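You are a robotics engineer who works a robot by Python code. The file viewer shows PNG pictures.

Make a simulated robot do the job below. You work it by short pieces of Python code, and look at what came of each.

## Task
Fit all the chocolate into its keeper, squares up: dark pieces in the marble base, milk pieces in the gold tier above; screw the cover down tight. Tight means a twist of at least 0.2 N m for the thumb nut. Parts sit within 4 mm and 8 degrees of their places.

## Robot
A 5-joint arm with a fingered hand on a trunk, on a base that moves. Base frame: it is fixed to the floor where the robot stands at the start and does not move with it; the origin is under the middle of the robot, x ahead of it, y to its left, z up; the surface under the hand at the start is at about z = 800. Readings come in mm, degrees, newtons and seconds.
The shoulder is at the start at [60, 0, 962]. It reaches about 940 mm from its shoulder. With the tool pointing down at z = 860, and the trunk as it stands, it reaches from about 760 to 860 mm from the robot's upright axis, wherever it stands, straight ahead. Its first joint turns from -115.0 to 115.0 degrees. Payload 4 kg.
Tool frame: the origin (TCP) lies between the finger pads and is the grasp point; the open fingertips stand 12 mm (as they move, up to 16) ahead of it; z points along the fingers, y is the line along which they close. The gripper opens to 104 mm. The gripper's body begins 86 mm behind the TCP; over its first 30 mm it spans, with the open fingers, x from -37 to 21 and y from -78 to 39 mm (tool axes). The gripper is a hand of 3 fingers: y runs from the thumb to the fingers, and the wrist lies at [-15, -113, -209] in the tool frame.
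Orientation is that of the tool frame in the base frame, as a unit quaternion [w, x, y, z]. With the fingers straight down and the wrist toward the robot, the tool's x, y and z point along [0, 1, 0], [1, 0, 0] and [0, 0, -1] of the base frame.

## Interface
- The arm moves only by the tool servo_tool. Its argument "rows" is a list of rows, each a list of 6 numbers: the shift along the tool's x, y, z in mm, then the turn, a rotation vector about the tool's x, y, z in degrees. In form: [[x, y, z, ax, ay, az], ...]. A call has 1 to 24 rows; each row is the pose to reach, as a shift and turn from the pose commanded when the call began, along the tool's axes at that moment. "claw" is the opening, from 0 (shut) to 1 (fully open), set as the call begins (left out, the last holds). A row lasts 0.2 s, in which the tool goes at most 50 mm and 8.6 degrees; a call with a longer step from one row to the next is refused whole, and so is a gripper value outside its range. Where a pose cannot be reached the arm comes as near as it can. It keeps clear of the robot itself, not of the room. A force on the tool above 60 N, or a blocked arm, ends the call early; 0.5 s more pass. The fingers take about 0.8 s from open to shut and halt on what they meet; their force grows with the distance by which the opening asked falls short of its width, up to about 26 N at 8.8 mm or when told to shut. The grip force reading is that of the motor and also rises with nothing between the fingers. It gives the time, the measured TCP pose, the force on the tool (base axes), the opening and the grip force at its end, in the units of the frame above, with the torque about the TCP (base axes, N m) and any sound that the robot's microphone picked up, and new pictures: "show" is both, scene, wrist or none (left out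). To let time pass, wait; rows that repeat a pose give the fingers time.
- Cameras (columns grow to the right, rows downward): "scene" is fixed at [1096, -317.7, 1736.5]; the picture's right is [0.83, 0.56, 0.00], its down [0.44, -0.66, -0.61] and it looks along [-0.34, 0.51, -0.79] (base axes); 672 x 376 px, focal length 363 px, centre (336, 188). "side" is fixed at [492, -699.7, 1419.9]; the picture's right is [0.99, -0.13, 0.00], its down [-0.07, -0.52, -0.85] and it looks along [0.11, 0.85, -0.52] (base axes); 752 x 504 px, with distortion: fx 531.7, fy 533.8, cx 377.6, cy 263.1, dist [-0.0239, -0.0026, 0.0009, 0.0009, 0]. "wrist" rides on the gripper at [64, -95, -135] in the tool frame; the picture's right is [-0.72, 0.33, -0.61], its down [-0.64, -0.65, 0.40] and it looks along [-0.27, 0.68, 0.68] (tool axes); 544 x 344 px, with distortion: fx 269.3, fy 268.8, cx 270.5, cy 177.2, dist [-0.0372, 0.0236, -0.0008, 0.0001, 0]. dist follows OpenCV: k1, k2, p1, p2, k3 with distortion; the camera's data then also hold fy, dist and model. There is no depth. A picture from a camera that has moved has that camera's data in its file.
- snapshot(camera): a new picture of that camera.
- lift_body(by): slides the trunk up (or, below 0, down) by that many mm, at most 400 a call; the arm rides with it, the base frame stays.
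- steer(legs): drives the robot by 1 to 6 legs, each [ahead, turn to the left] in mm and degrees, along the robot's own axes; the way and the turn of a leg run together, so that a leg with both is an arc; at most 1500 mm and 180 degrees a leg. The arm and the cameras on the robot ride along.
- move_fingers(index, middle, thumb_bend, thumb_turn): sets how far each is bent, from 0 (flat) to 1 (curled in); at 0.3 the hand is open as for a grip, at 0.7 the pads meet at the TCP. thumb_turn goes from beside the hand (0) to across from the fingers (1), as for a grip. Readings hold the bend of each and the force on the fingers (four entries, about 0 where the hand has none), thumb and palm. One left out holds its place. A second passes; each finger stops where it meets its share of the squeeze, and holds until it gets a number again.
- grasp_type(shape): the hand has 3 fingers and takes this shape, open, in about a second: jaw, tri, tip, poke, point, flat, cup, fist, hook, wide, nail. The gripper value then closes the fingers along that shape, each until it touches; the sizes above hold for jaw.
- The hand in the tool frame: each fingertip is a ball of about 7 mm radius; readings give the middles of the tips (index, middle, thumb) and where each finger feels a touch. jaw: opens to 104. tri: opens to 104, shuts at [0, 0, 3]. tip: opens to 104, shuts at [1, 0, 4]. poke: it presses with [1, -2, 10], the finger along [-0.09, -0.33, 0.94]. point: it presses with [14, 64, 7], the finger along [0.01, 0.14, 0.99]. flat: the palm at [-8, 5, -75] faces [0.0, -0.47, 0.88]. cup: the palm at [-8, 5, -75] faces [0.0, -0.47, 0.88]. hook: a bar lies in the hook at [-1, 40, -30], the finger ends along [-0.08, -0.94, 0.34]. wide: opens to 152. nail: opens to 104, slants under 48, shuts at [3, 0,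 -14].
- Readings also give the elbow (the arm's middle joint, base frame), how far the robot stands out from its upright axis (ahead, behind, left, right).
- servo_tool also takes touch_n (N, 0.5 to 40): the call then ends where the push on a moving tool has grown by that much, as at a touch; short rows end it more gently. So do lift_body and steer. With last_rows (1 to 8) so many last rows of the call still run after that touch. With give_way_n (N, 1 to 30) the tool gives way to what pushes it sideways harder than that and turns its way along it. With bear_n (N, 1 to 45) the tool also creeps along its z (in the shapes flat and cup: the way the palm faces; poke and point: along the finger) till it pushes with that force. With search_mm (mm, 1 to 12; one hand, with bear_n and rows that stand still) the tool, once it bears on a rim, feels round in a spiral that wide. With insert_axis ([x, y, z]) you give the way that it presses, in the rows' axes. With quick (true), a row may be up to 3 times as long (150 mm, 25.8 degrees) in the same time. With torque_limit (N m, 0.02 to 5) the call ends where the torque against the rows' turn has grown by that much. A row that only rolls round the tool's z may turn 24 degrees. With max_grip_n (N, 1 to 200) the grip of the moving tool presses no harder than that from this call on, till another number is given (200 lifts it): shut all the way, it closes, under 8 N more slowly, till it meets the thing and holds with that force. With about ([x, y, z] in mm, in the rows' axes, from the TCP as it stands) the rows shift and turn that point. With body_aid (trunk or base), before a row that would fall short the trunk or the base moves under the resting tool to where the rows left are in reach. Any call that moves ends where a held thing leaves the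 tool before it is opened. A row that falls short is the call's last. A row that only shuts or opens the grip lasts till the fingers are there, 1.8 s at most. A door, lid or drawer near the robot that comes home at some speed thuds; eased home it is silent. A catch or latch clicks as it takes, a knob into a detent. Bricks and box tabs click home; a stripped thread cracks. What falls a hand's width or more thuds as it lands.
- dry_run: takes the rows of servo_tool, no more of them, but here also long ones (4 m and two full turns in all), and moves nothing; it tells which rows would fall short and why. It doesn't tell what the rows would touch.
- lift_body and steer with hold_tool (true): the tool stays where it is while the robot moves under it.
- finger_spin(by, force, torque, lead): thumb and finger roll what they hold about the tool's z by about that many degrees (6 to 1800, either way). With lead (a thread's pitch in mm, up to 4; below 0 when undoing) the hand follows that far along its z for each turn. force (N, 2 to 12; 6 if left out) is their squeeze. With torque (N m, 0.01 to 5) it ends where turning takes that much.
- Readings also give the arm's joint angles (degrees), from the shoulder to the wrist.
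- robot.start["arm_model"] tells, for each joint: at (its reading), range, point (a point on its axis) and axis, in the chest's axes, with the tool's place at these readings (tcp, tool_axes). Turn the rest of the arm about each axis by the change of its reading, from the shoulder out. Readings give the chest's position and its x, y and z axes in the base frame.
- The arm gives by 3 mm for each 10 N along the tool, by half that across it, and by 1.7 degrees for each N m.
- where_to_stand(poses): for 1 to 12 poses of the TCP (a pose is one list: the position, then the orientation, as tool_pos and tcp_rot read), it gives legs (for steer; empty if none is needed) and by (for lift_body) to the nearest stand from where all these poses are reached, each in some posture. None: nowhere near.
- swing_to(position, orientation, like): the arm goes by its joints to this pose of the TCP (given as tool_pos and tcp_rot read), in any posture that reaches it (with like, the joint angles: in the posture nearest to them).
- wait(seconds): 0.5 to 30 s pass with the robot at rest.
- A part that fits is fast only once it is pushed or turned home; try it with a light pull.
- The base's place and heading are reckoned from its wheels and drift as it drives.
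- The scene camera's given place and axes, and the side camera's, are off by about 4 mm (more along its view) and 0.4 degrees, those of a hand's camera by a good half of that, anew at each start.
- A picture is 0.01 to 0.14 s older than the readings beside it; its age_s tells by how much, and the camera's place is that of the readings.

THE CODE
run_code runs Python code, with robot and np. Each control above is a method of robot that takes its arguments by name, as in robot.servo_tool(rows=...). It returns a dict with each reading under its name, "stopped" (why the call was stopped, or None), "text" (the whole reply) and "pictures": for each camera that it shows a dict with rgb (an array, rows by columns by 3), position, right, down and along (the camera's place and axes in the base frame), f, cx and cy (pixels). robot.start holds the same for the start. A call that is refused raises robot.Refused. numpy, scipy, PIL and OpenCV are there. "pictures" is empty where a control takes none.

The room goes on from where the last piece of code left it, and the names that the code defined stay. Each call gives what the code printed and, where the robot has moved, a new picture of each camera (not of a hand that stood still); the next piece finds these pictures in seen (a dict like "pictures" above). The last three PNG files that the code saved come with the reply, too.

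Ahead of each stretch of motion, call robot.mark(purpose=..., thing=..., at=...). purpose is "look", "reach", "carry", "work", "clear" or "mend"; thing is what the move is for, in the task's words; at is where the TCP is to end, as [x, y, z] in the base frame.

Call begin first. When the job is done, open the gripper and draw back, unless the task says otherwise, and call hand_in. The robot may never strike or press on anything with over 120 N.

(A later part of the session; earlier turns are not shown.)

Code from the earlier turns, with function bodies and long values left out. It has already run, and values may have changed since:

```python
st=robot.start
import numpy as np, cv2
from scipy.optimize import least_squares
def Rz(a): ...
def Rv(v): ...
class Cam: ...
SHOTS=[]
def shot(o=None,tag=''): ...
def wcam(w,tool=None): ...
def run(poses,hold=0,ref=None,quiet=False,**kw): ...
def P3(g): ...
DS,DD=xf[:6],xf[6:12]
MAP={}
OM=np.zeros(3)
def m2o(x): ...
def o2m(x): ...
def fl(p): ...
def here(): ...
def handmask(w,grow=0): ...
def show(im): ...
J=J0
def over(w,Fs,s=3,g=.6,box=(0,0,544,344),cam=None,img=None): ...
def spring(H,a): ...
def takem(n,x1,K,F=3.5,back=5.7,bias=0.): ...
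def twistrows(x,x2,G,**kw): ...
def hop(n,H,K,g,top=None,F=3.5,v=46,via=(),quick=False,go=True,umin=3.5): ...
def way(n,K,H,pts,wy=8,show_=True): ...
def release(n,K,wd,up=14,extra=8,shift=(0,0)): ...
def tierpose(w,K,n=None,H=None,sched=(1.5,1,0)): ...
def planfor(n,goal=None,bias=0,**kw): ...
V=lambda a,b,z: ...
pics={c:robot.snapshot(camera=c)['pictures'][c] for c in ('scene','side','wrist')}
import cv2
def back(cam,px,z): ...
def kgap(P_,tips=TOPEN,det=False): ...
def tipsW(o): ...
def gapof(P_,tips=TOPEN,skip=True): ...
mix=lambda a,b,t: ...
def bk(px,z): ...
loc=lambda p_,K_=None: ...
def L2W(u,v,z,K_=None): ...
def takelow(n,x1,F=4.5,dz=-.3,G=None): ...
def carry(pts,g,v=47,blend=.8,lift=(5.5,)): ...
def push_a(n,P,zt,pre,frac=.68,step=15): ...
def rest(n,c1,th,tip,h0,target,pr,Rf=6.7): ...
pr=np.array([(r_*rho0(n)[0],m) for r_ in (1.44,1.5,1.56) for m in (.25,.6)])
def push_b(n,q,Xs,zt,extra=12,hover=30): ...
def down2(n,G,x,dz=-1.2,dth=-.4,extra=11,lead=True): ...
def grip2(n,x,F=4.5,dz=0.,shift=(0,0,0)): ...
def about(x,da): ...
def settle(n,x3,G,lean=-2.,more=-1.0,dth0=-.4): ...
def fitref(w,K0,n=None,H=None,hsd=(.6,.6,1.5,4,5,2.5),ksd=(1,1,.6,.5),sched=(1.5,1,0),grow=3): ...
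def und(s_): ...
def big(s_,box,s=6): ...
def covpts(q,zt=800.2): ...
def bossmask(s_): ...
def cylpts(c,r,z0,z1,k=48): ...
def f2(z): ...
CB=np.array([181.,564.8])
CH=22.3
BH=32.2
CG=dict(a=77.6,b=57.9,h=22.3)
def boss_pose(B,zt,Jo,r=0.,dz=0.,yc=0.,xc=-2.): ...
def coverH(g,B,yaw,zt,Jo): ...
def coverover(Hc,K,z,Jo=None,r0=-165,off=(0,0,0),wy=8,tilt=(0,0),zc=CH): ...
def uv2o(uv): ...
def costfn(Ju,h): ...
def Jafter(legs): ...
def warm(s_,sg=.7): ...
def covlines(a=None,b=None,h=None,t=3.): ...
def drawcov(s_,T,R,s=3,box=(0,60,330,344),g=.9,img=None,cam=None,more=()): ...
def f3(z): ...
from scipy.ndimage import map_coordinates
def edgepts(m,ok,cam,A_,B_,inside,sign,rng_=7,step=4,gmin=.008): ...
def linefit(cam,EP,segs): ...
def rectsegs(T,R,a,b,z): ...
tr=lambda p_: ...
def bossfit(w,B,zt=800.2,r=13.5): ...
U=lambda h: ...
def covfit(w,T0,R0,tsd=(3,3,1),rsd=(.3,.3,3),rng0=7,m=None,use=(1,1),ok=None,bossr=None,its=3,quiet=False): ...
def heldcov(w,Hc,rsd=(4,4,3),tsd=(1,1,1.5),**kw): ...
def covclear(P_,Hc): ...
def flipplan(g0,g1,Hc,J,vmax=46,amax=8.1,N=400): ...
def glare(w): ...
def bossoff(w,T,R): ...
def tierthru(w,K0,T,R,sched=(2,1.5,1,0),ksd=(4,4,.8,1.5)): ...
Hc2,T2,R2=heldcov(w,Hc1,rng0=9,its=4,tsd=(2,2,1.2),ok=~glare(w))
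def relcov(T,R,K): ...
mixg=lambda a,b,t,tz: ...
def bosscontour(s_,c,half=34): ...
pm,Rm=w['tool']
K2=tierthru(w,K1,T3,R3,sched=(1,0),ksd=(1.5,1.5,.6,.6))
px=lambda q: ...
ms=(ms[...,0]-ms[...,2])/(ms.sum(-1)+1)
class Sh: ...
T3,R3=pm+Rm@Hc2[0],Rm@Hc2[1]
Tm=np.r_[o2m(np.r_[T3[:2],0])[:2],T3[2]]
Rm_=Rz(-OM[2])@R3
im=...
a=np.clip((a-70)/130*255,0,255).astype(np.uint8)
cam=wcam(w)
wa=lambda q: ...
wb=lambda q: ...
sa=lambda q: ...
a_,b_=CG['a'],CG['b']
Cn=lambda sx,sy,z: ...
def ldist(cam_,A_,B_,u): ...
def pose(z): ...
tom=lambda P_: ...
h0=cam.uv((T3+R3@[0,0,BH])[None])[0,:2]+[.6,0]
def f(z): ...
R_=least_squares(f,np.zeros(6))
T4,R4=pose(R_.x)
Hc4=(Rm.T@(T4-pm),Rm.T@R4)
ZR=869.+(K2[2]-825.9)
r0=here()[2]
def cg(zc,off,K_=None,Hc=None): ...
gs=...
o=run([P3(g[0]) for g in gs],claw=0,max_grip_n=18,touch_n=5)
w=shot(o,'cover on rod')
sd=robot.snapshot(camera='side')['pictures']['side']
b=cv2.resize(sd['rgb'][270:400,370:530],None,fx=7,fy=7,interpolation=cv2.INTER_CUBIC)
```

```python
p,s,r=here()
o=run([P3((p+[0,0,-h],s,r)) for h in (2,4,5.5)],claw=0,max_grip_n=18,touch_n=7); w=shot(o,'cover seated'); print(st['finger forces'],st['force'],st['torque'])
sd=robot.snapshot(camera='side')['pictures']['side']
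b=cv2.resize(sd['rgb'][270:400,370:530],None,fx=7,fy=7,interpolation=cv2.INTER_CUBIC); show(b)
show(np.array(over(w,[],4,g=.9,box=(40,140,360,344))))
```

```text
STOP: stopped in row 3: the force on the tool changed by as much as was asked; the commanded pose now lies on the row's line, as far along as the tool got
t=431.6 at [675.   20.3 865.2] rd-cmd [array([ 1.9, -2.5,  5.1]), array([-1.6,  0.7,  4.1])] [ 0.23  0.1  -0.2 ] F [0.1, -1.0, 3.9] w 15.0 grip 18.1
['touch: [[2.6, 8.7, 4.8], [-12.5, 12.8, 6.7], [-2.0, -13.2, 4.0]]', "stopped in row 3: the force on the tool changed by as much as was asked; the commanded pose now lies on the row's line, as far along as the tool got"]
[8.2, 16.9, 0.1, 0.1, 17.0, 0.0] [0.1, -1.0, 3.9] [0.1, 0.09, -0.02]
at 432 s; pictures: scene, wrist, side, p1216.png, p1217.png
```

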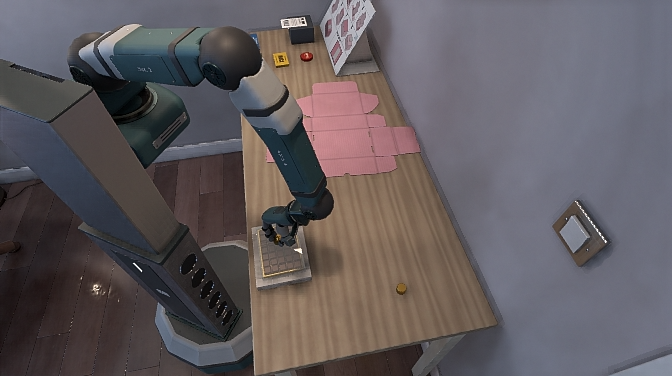

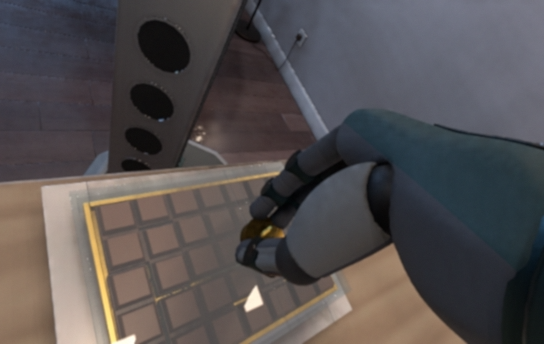

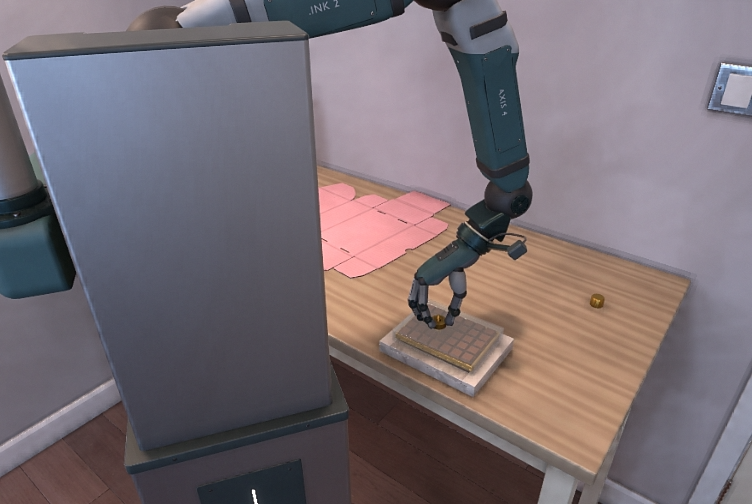

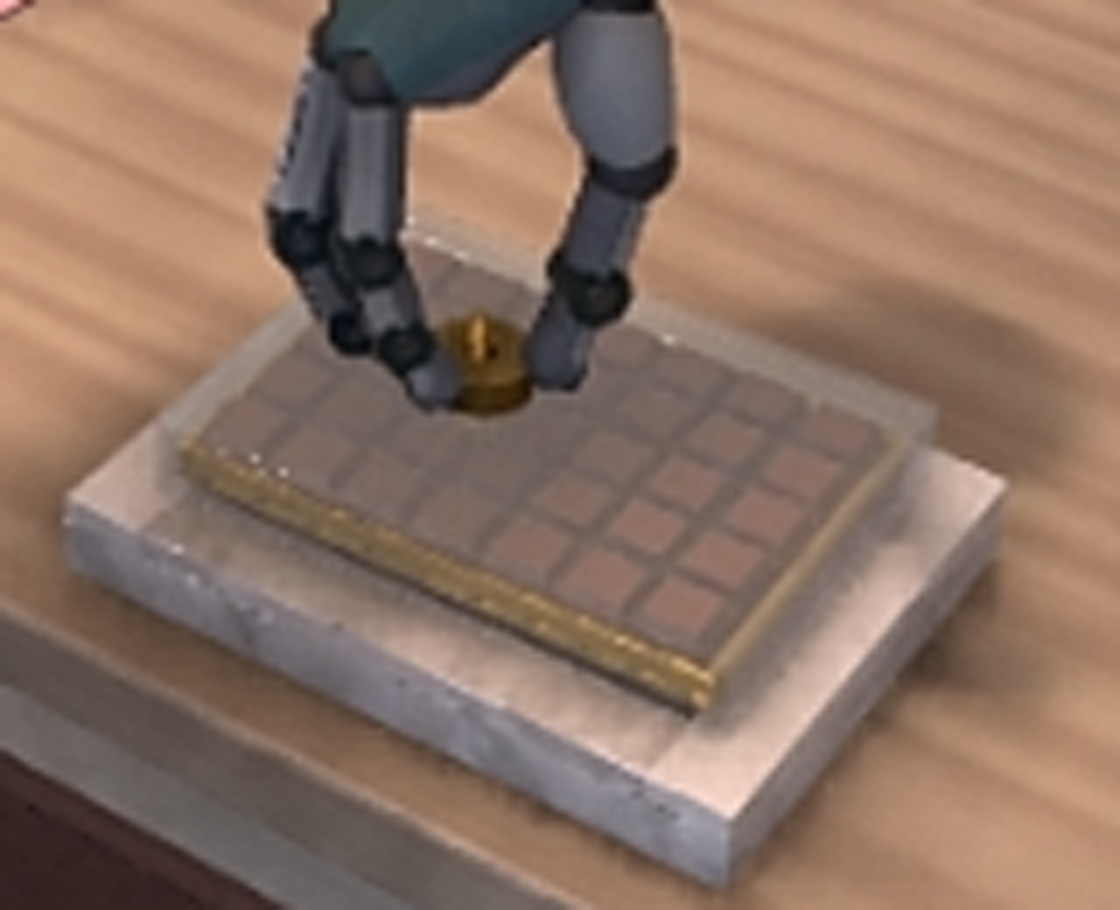

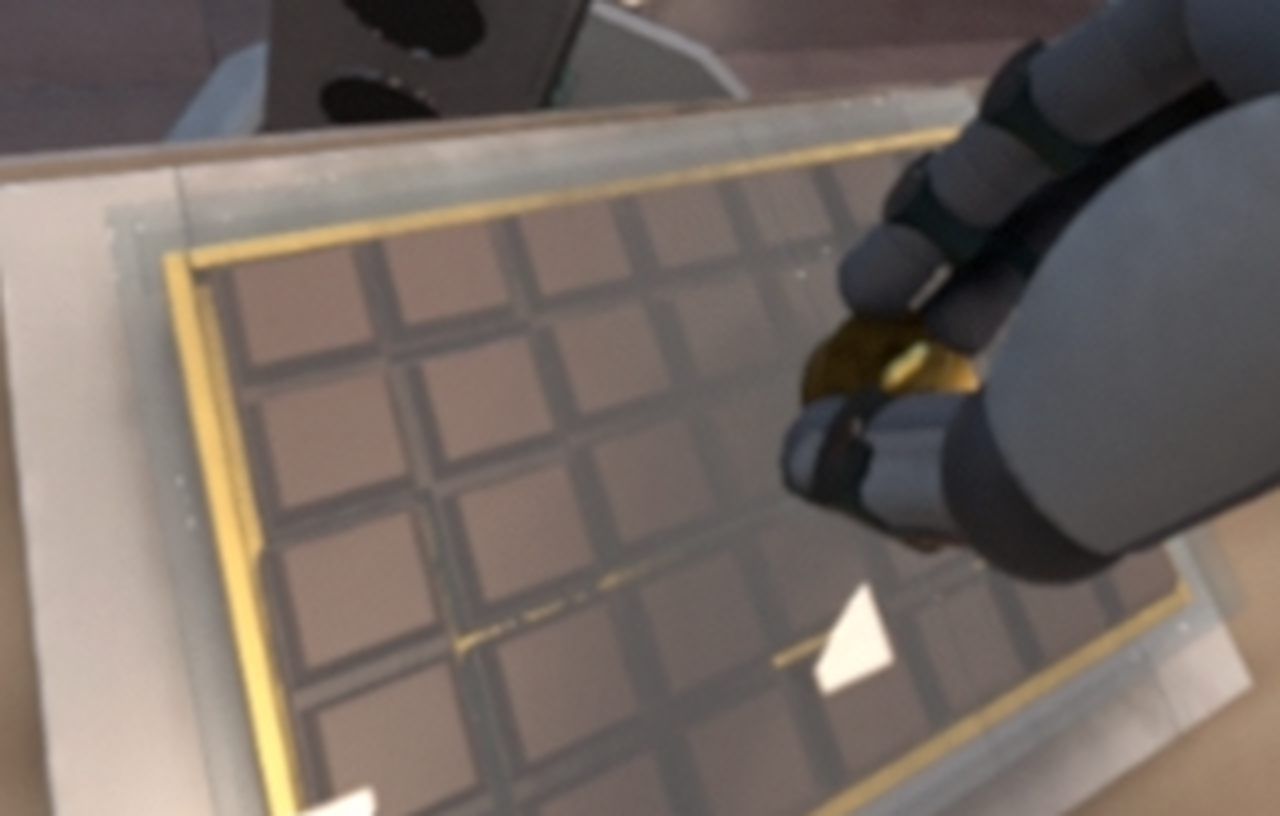

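```python
p,s,r=here(); robot.mark(purpose='clear',thing='cover',at=fl(p+[0,0,36]))
o=run([P3((p+[0,0,h],s,r)) for h in (.6,1.6,7,22,36)],claw=46/104); w=shot(o,'cover released')
sd=robot.snapshot(camera='side')['pictures']['side']
b=cv2.resize(sd['rgb'][270:400,370:530],None,fx=7,fy=7,interpolation=cv2.INTER_CUBIC); show(b)
show(np.array(over(w,[],4,g=.9,box=(20,140,340,344))))
```

```text
t=434.0 at [674.7  21.3 900.4] rd-cmd [array([ 1.7,  0.5, -2.2]), array([-2.7,  3.1, -0.6])] [-0.08 -0.08 -0.08] F [-0.2, 0.2, -0.2] w 46.2 grip 0.1
at 434 s; pictures: scene, wrist, side, p1218.png, p1219.png
```

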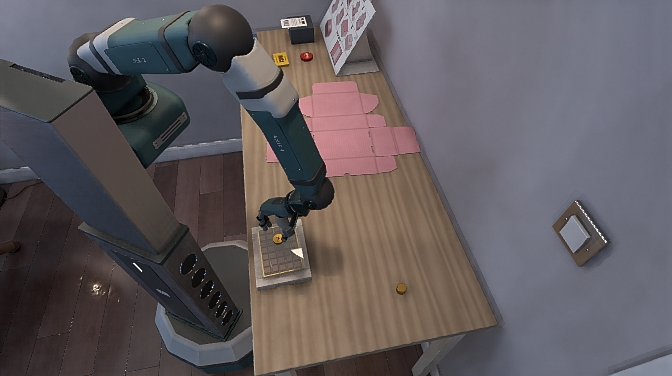

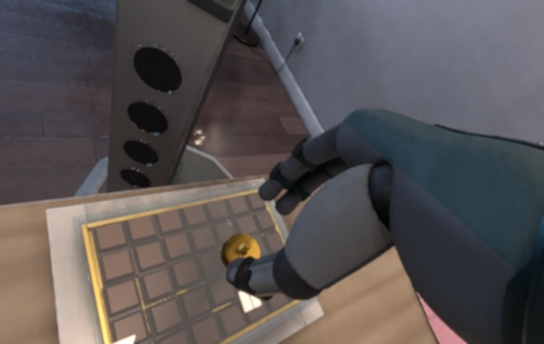

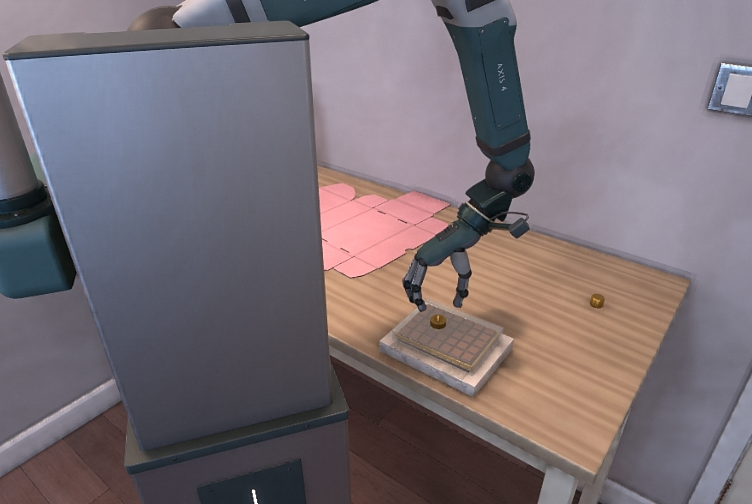

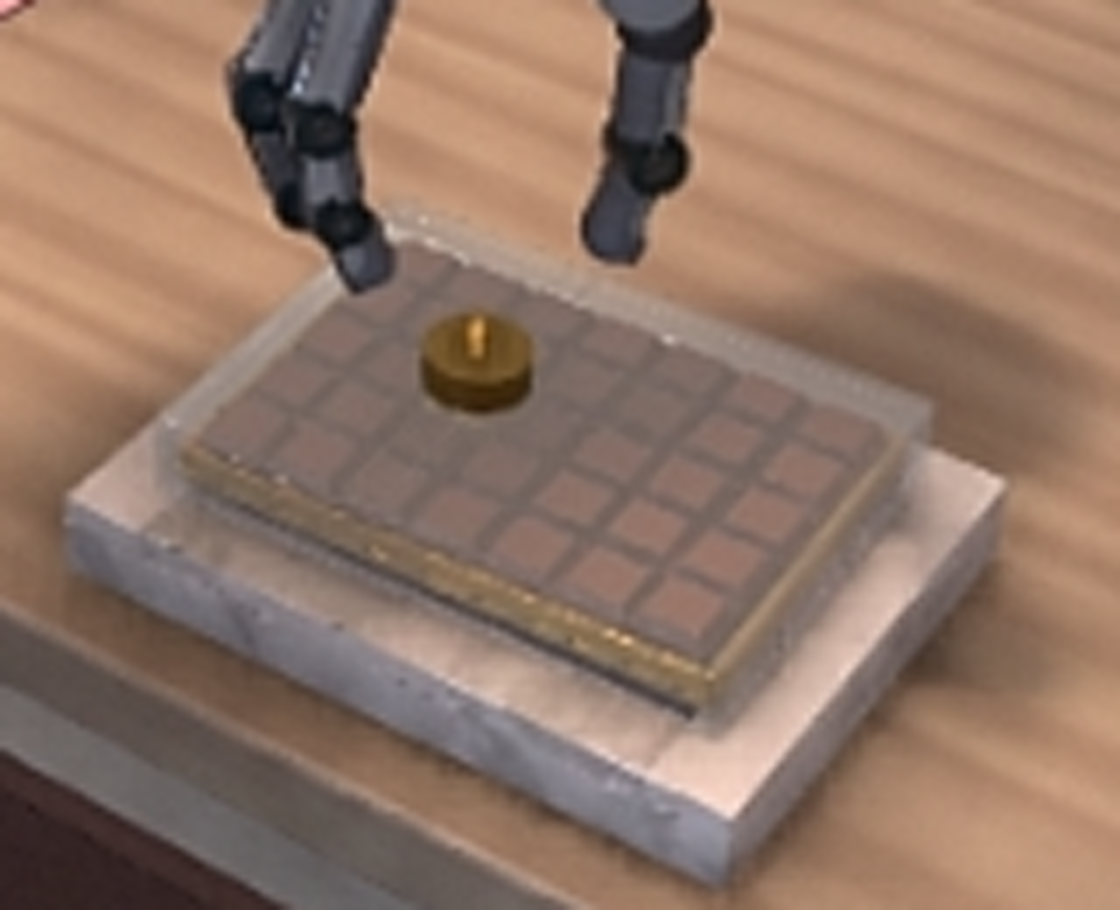

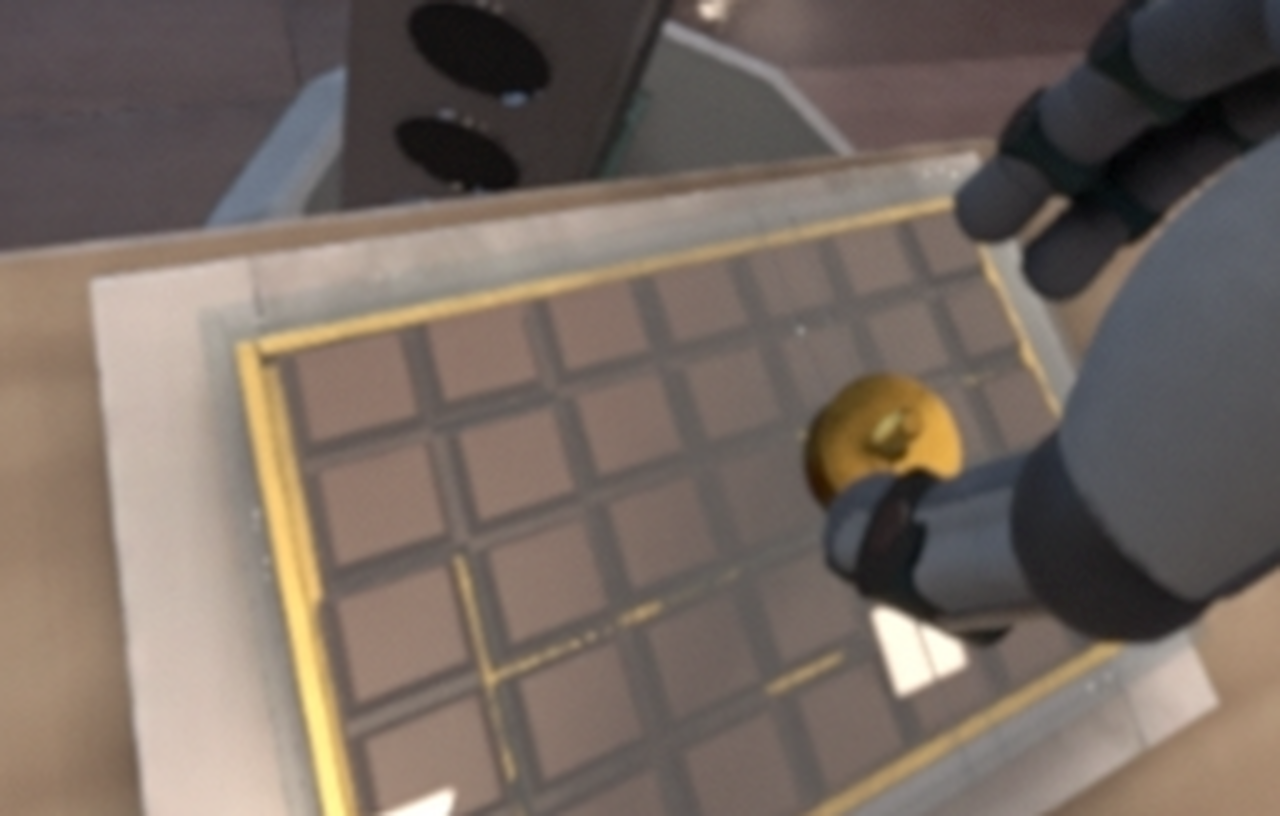

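```python
sds=[robot.snapshot(camera='side')['pictures']['side']['rgb'].astype(np.float32) for k in range(3)]; A_=np.mean(sds,0)
cs=Cam(dict(sd)).moved(DD)
show(np.hstack([cv2.resize(A_[305:335,422:452],None,fx=24,fy=24,interpolation=cv2.INTER_CUBIC).clip(0,255).astype(np.uint8),cv2.resize(pics['side']['rgb'][305:335,422:452],None,fx=24,fy=24,interpolation=cv2.INTER_CUBIC)]))
Tc=np.r_[L2W(-20,0,0,K2)[:2],K2[2]]
K3=tierthru(w,K2,Tc,Rz(K2[3]+180),sched=(1,0),ksd=(1.5,1.5,.6,.6))
for dz in (0,3.3):
    Tc=np.r_[L2W(-20,0,0,K3)[:2],K3[2]+dz]; a=np.array(over(w,[],5,g=1.,box=(60,185,290,344))).astype(float); a=np.clip((a-40)/170*255,0,255).astype(np.uint8)
    show(drawcov(w,Tc,Rz(K3[3]+180),s=5,box=(60,185,290,344),img=a))
```

```text
pocket [691.    11.55 827.43 -39.49] lean [-0. -0.] rms 1.6
at 434 s; pictures: p1220.png, p1221.png, p1222.png
```

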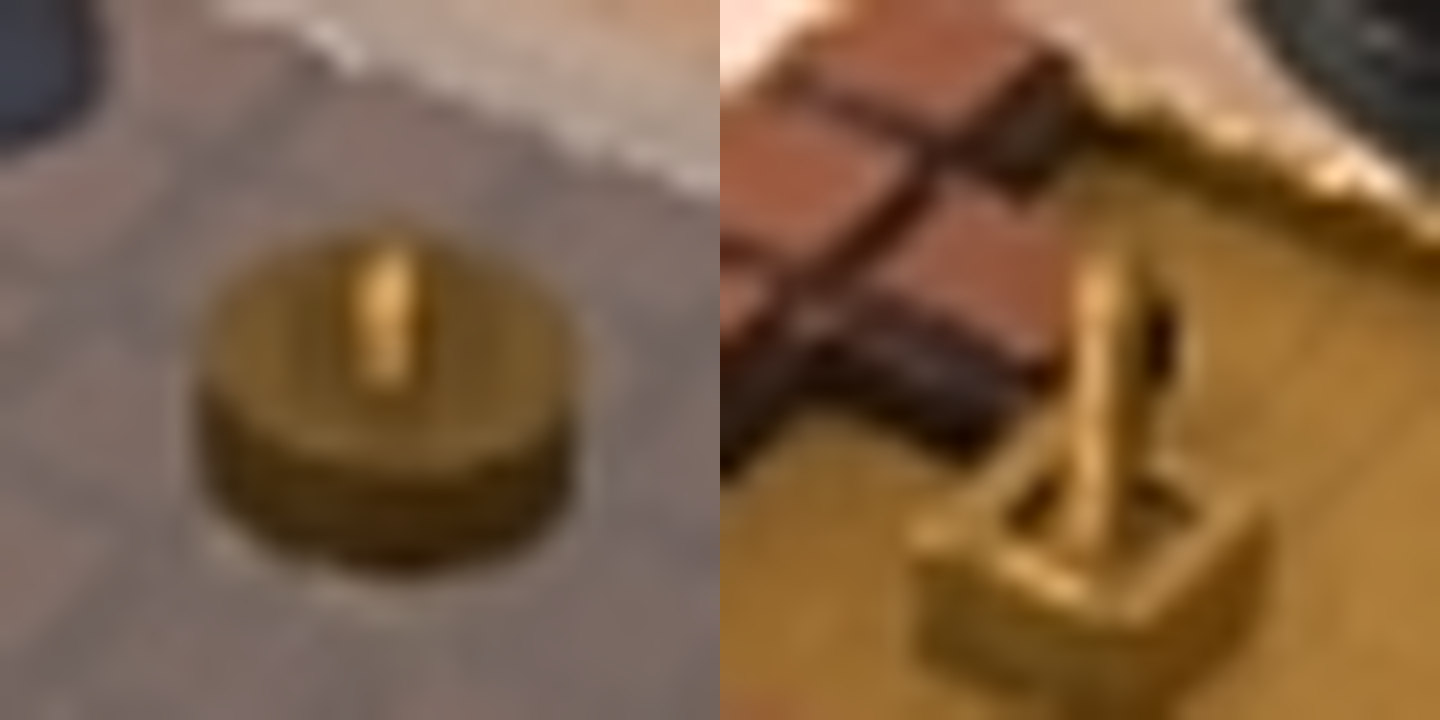

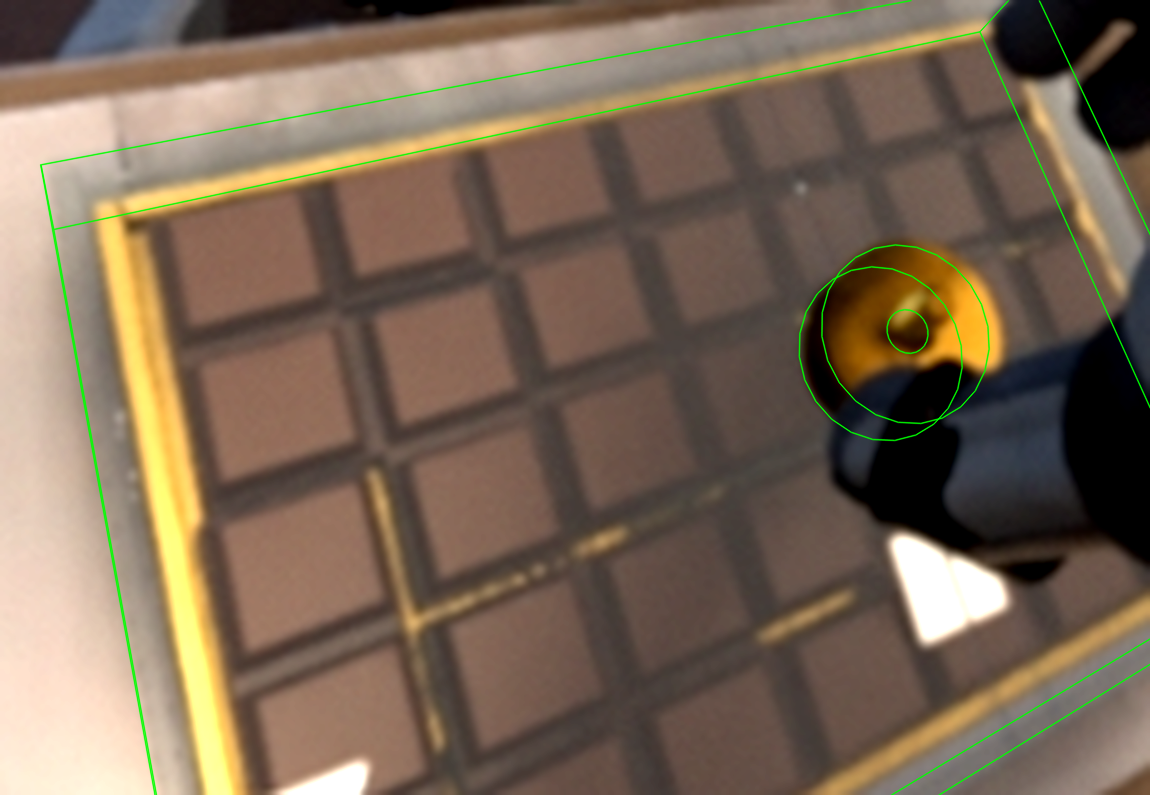

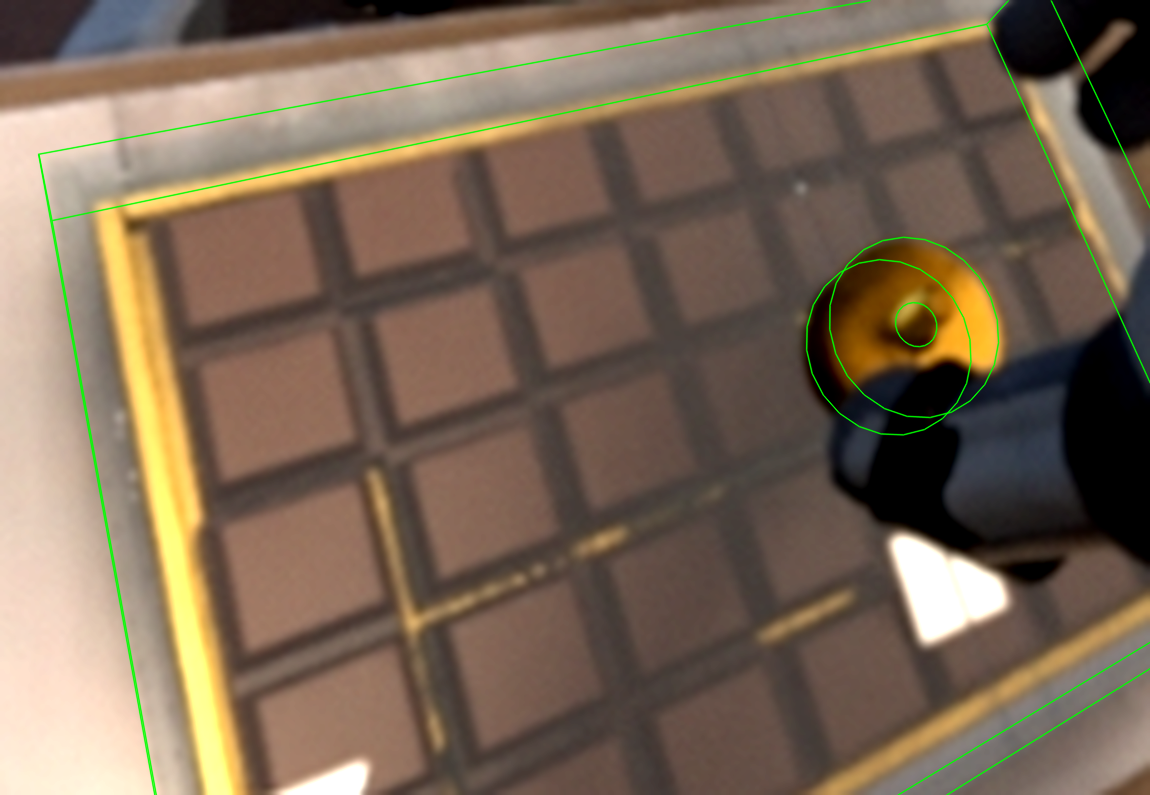

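```python
w0=[s_ for s_ in SHOTS if s_.get('tag')=='over cover'][-1]; cam0=wcam(w0); m0=warm(w0,.01); T0=np.array([160.44,557.8,800.5]); R0=Rz(49.2)
# profile across the two seams of the plate, as seen on its top plane
xs=np.arange(-14,14.1,.25); prof=[]
for y_ in list(np.arange(20,44,1.))+list(np.arange(-50,-22,1.)):
    U=cam0.uv(np.c_[xs,np.full(len(xs),y_),np.full(len(xs),CH)]@R0.T+T0)[:,:2]; prof.append(map_coordinates(m0,[U[:,1],U[:,0]],order=1))
prof=np.array(prof); cpos=R0.T@(np.array(w0['position'])-T0); print('camera in cover frame',cpos.round(0),'slope',(-cpos[0]/(cpos[2]-CH)).round(2))
import matplotlib; matplotlib.use('Agg')
import matplotlib.pyplot as plt
fig,ax=plt.subplots(1,2,figsize=(13,5)); ax[0].plot(xs,prof[:24].mean(0)); ax[0].plot(xs,prof[24:].mean(0)); ax[0].grid()
ys=np.arange(25,66,.25); pr=[]
for x_ in np.arange(-85,-15,1.):
    U=cam0.uv(np.c_[np.full(len(ys),x_),ys,np.full(len(ys),CH)]@R0.T+T0)[:,:2]; pr.append(map_coordinates(m0,[U[:,1],U[:,0]],order=1))
ax[1].plot(ys,np.mean(pr,0)); ax[1].grid(); print('slope y',((57-cpos[1])/(cpos[2]-CH)).round(2)); fig.savefig('/tmp/prof.png')
a=cv2.resize(A_[320:385,385:510],None,fx=10,fy=10,interpolation=cv2.INTER_CUBIC); show(np.clip((a-60)/150*255,0,255).astype(np.uint8))
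```

```text
camera in cover frame [-86. -43. 204.] slope 0.47
Traceback (most recent call last):
  File "code361", line 7, in <module>
    import matplotlib; matplotlib.use('Agg')
    ^^^^^^^^^^^^^^^^^
ModuleNotFoundError: No module named 'matplotlib'
at 434 s; pictures: none, as the robot has not moved
```

```python
def plot(xs,Y,W=650,Hh=400):
    im=np.full((Hh,W,3),255,np.uint8); lo,hi=np.min(Y),np.max(Y); X=lambda x:int((x-xs[0])/(xs[-1]-xs[0])*(W-1))
    for x in np.arange(np.ceil(xs[0]/2)*2,xs[-1],2): cv2.line(im,(X(x),0),(X(x),Hh),(220,220,220)); cv2.putText(im,'%d'%x,(X(x)-8,Hh-4),0,.35,(0,0,0))
    for y,c in zip(Y,((255,0,0),(0,0,255),(0,150,0))): cv2.polylines(im,[np.array([[X(a),int(Hh-25-(b-lo)/(hi-lo)*(Hh-40))] for a,b in zip(xs,y)])],False,c,1,cv2.LINE_AA)
    return im
ys=np.arange(35,66,.25); pr=[]; pg=[]; g0_=und(w0).astype(np.float32).mean(-1)
for x_ in np.arange(-85,-15,1.):
    U=cam0.uv(np.c_[np.full(len(ys),x_),ys,np.full(len(ys),CH)]@R0.T+T0)[:,:2]; pr.append(map_coordinates(m0,[U[:,1],U[:,0]],order=1)); pg.append(map_coordinates(g0_,[U[:,1],U[:,0]],order=1))
nz=lambda y:(y-y.min())/(y.max()-y.min()); print('slope y',((57-cpos[1])/(cpos[2]-CH)).round(2))
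show(np.hstack([plot(xs,[prof[:24].mean(0),prof[24:].mean(0)]),plot(ys,[nz(np.mean(pr,0)),nz(np.mean(pg,0))])]))
a=cv2.resize(A_[300:385,385:510],None,fx=10,fy=10,interpolation=cv2.INTER_CUBIC); show(np.clip((a-60)/150*255,0,255).astype(np.uint8))
```

```text
slope y 0.55
at 434 s; pictures: p1223.png, p1224.png
```

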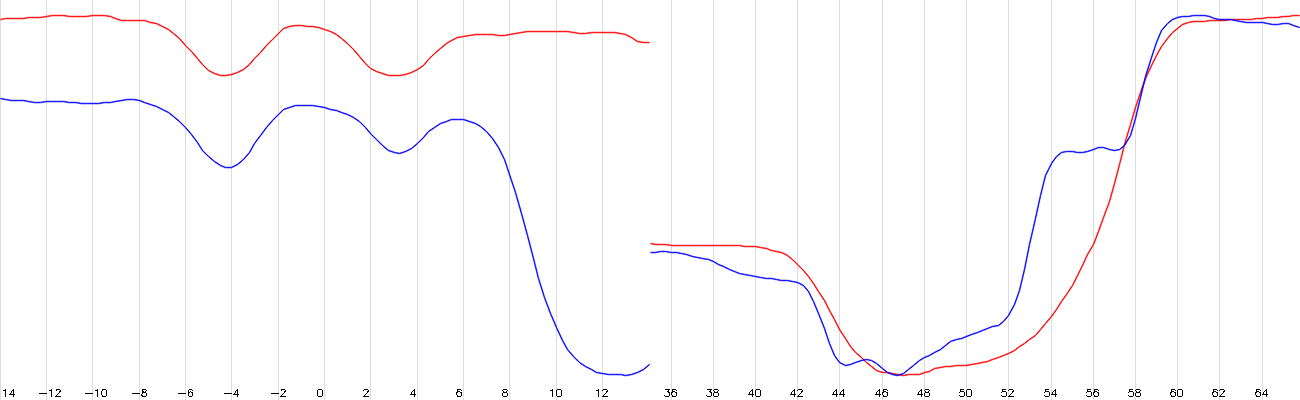

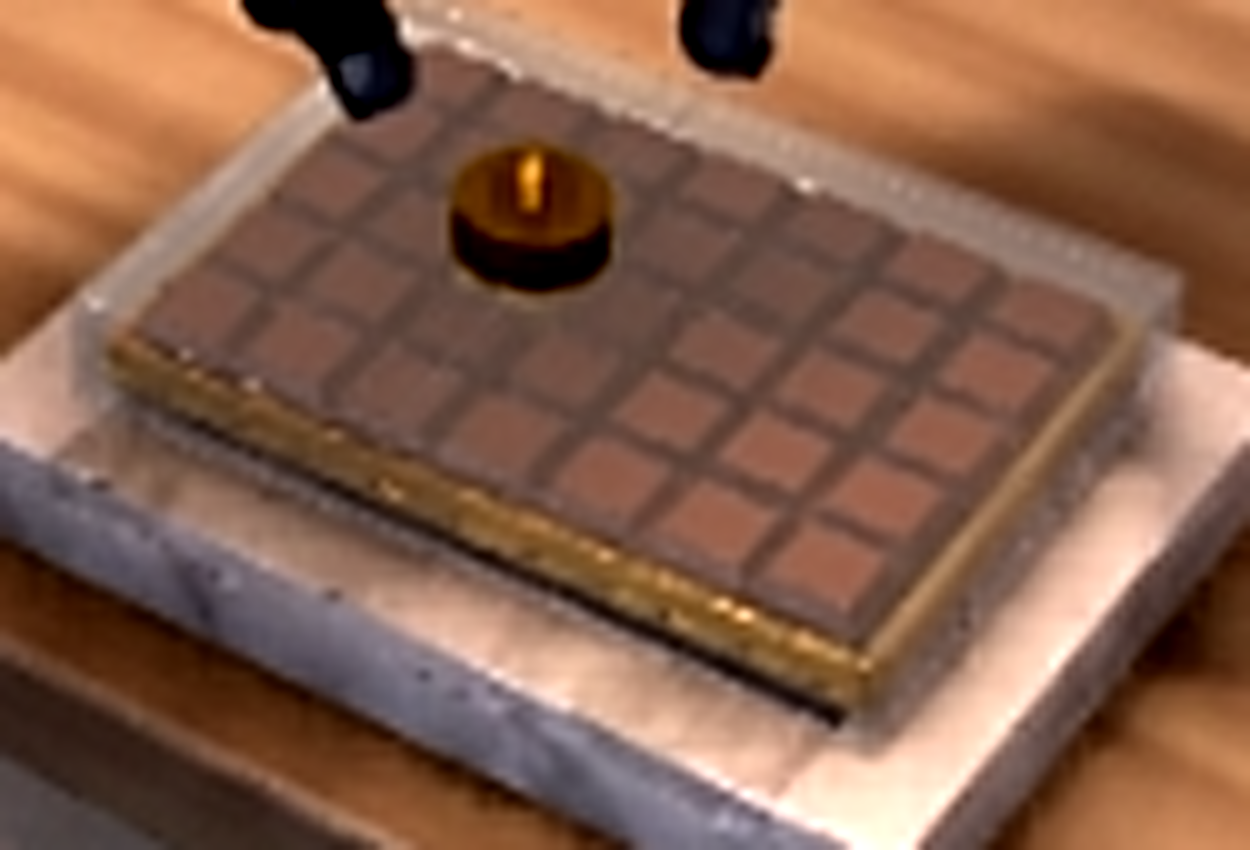

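```python
s7=lambda q:np.array([370+q[0]/7-.5,270+q[1]/7-.5]); s10=lambda q:np.array([385+q[0]/10-.5,300+q[1]/10-.5])
mc=[(-92.9,-73.25),(92.9,-73.25),(92.9,73.25)]; mp=[s7((64,499)),s7((735,819)),s7((1009,483))]
def fm(z): return np.concatenate([cs.uv((np.r_[z[:2],825.3]+Rz(z[2])@[a,b,0])[None])[0,:2]-u for (a,b),u in zip(mc,mp)])
Rm_=least_squares(fm,MAP['K']); print('marble',Rm_.x.round(1),Rm_.fun.round(2)); km=Rm_.x
rodm=np.r_[km[:2],0]+Rz(km[2])@[-20,0,0]
pts=[((77.8,-57.8,0),s10((866,754))),((-77.8,-57.8,0),s10((71,396))),((-77.8,-57.8,1),s10((74,303))),((77.8,57.8,1),s10((1184,272)))]
def fc(z):
    R=Rz(km[2]+z[2])@Rv([z[5],z[6],0]); return np.r_[np.concatenate([cs.uv((rodm+[z[0],z[1],z[3]]+R@[a+20,b,z[4]*t])[None])[0,:2]-u for (a,b,t),u in pts]),(cs.uv((rodm+[z[0],z[1],z[3]]+R@[0,0,z[4]+9.9])[None])[0,:2]-[422+390/24-.5,305+349/24-.5])*2,z[:2]/.8]
Rc=least_squares(fc,[0,0,0,826,23,0,0]); print('dx,dy,yaw,rim z,height,tilt',Rc.x.round(1),Rc.fun.round(1),np.sqrt(np.diag(np.linalg.inv(Rc.jac.T@Rc.jac))).round(1)*.5)
# earlier pick-up picture with the height free
z0=np.r_[160.44,557.85,49.2,77.8,57.6,3.1,22.3]; m=warm(w0); ok=handmask(w0,1)>0; T_=np.r_[z0[:2],800.5]
E1=[edgepts(m,ok,cam0,A1,B1_,T_,1,rng_=3.5) for A1,B1_ in rectsegs(T_,Rz(z0[2]),77.8,57.6,CH)]; E2=[edgepts(m,ok,cam0,A1,B1_,T_,-1,rng_=3,gmin=.003) for A1,B1_ in rectsegs(T_,Rz(z0[2]),74.7,54.5,0)]
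def f5(z):
    T_=np.r_[z[:2],800.3]; return np.r_[linefit(cam0,E1,rectsegs(T_,Rz(z[2]),z[3],z[4],z[6])),linefit(cam0,E2,rectsegs(T_,Rz(z[2]),z[3]-z[5],z[4]-z[5],0))]
R5=least_squares(f5,z0,loss='soft_l1',f_scale=.4); print('x,y,yaw,a,b,wall,height',R5.x.round(2),np.sqrt((R5.fun**2).mean()).round(2))
```

```text
marble [700.8  -1.2 -43.9] [ 0.02  0.08 -0.2   0.26  0.21 -0.41]
dx,dy,yaw,rim z,height,tilt [  0.2   0.1   0.8 828.6  21.8   0.6  -0.6] [ 0.5  0.1 -0.5 -0.  -0.8 -0.6  0.8 -0.1 -0.4  0.4  0.3  0.1] [0.3  0.4  0.5  1.5  1.15 1.05 0.7 ]
x,y,yaw,a,b,wall,height [160.37 557.89  49.16  77.94  57.82   3.26  21.33] 0.39
at 434 s; pictures: none, as the robot has not moved
```

```python
ims=[]
T_=np.r_[CB,800.2]; R_=Rz(47.9)
for i in (149,150,151):
    c_=wcam(SHOTS[i]); g_=und(SHOTS[i]).astype(np.float32); cp=R_.T@(np.array(SHOTS[i]['position'])-T_); print(i,cp.round())
    xs_=np.arange(-105,65,.2); zs_=np.arange(45,-8,-.2); X_,Z_=np.meshgrid(xs_,zs_)
    U=c_.uv(np.c_[X_.ravel(),np.full(X_.size,-57.8),Z_.ravel()]@R_.T+T_)[:,:2].astype(np.float32).reshape(*X_.shape,2)
    a=cv2.remap(g_,U[...,0],U[...,1],cv2.INTER_CUBIC); L=a.mean(-1); Wm=(a[...,0]-a[...,2])/a.sum(-1)
    sl=(xs_>-85)&(xs_<-10); pl=plot(zs_[::-1],[nz(L[:,sl].mean(1))[::-1],nz(Wm[:,sl].mean(1))[::-1]],W=700,Hh=len(zs_))
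    ims.append(np.hstack([np.clip((a-90)/110*255,0,255).astype(np.uint8),pl]))
show(np.vstack(ims))
```

```text
149 [-150. -212.  183.]
150 [-142. -234.  175.]
151 [-151. -231.  141.]
at 434 s; pictures: p1225.png
```

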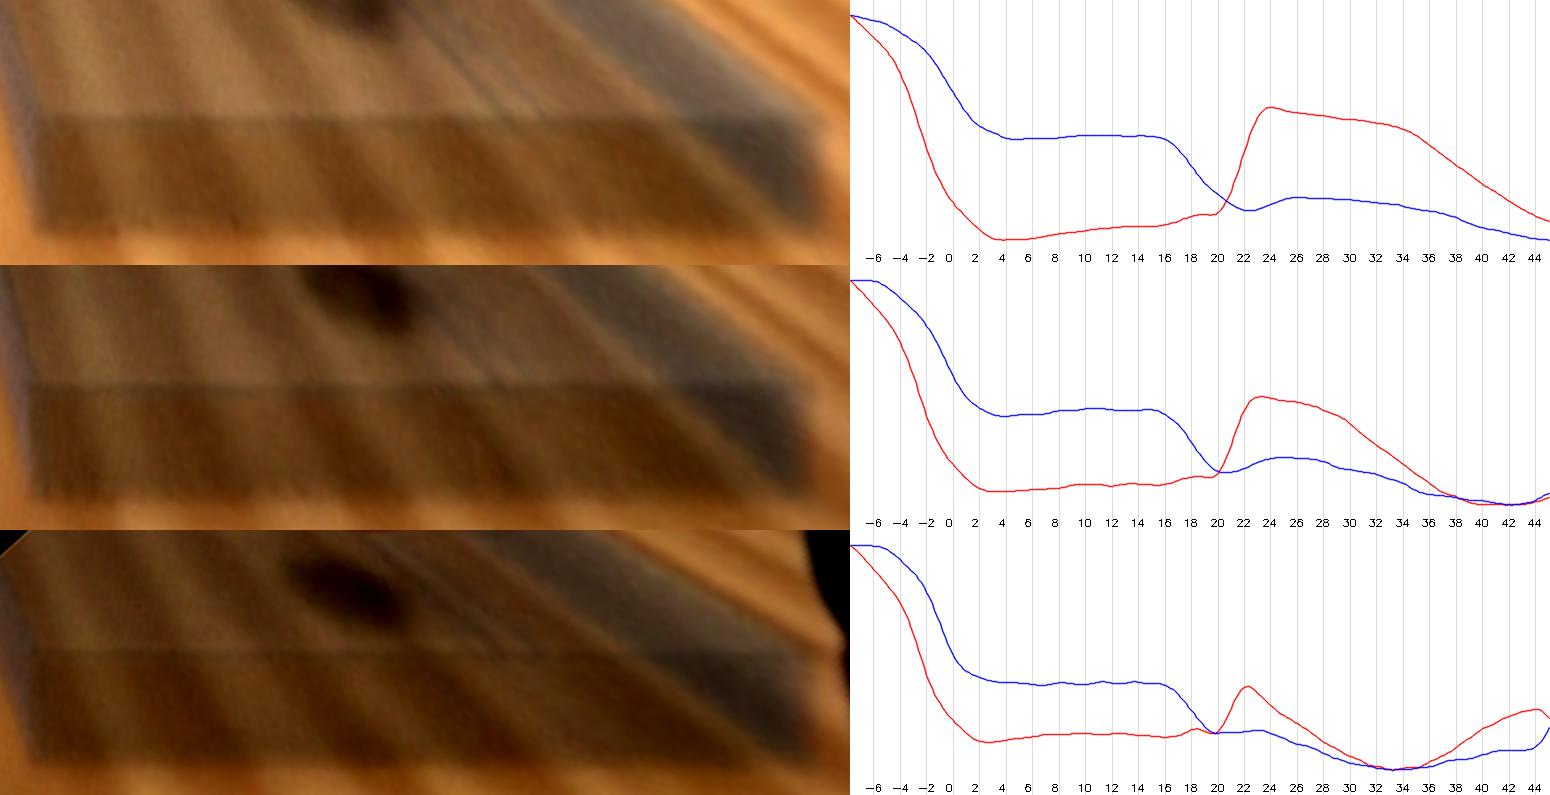

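```python
import inspect
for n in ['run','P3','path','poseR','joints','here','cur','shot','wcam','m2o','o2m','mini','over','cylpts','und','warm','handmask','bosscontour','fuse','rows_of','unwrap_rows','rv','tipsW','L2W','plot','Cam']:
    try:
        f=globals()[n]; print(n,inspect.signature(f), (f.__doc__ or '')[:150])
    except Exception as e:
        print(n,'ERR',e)
print([k for k in dir(Cam) if not k.startswith('__')])
print(J,here(),MAP['nut'],m2o(MAP['nut']) if len(MAP['nut'])==3 else None,OM,DD,DS)
print({k:v for k,v in st.items() if k not in('pictures','text')})
```

```text
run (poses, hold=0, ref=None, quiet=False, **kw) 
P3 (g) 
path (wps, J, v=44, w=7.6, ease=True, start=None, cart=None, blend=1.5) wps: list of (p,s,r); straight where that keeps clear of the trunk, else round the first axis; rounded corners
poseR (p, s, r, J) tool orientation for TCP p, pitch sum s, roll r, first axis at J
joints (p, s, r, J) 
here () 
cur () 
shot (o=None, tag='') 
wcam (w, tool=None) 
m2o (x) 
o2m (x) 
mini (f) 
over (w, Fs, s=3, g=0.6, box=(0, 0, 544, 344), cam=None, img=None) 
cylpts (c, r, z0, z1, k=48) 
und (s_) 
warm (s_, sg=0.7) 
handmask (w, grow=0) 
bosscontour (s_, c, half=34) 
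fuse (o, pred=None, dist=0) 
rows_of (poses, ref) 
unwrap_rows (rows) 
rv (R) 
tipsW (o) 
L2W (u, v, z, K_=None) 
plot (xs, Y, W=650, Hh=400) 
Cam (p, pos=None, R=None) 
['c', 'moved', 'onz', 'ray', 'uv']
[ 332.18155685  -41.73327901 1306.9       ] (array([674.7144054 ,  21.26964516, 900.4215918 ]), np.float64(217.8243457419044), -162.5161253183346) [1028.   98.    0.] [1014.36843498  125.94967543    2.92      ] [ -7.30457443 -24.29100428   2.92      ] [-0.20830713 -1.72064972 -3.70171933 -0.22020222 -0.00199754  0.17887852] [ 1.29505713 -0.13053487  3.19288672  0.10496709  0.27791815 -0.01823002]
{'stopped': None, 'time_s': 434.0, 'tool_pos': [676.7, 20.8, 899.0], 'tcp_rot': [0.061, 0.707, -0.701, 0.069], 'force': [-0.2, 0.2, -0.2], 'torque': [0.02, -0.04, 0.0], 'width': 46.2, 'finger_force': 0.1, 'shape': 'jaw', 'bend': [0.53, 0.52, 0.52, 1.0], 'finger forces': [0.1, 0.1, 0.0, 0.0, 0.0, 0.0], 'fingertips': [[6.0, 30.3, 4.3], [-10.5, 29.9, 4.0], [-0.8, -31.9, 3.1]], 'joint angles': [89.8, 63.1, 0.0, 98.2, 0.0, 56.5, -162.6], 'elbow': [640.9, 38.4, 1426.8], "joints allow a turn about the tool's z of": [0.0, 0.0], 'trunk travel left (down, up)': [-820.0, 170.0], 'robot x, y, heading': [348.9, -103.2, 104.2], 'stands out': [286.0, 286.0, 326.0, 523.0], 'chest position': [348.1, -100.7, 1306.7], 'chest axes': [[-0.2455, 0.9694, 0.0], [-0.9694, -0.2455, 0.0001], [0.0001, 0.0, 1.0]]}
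at 434 s; pictures: none, as the robot has not moved
```

```python
sd=robot.snapshot(camera='side')['pictures']['side']; sc=robot.snapshot(camera='scene')['pictures']['scene']; wr=robot.snapshot(camera='wrist')['pictures']['wrist']
show(cv2.resize(sd['rgb'],None,fx=2,fy=2,interpolation=cv2.INTER_CUBIC))
show(cv2.resize(sc['rgb'],None,fx=2,fy=2,interpolation=cv2.INTER_CUBIC))
show(cv2.resize(wr['rgb'],None,fx=2,fy=2,interpolation=cv2.INTER_CUBIC))
```

```text
at 434 s; pictures: p1226.png, p1227.png, p1228.png
```

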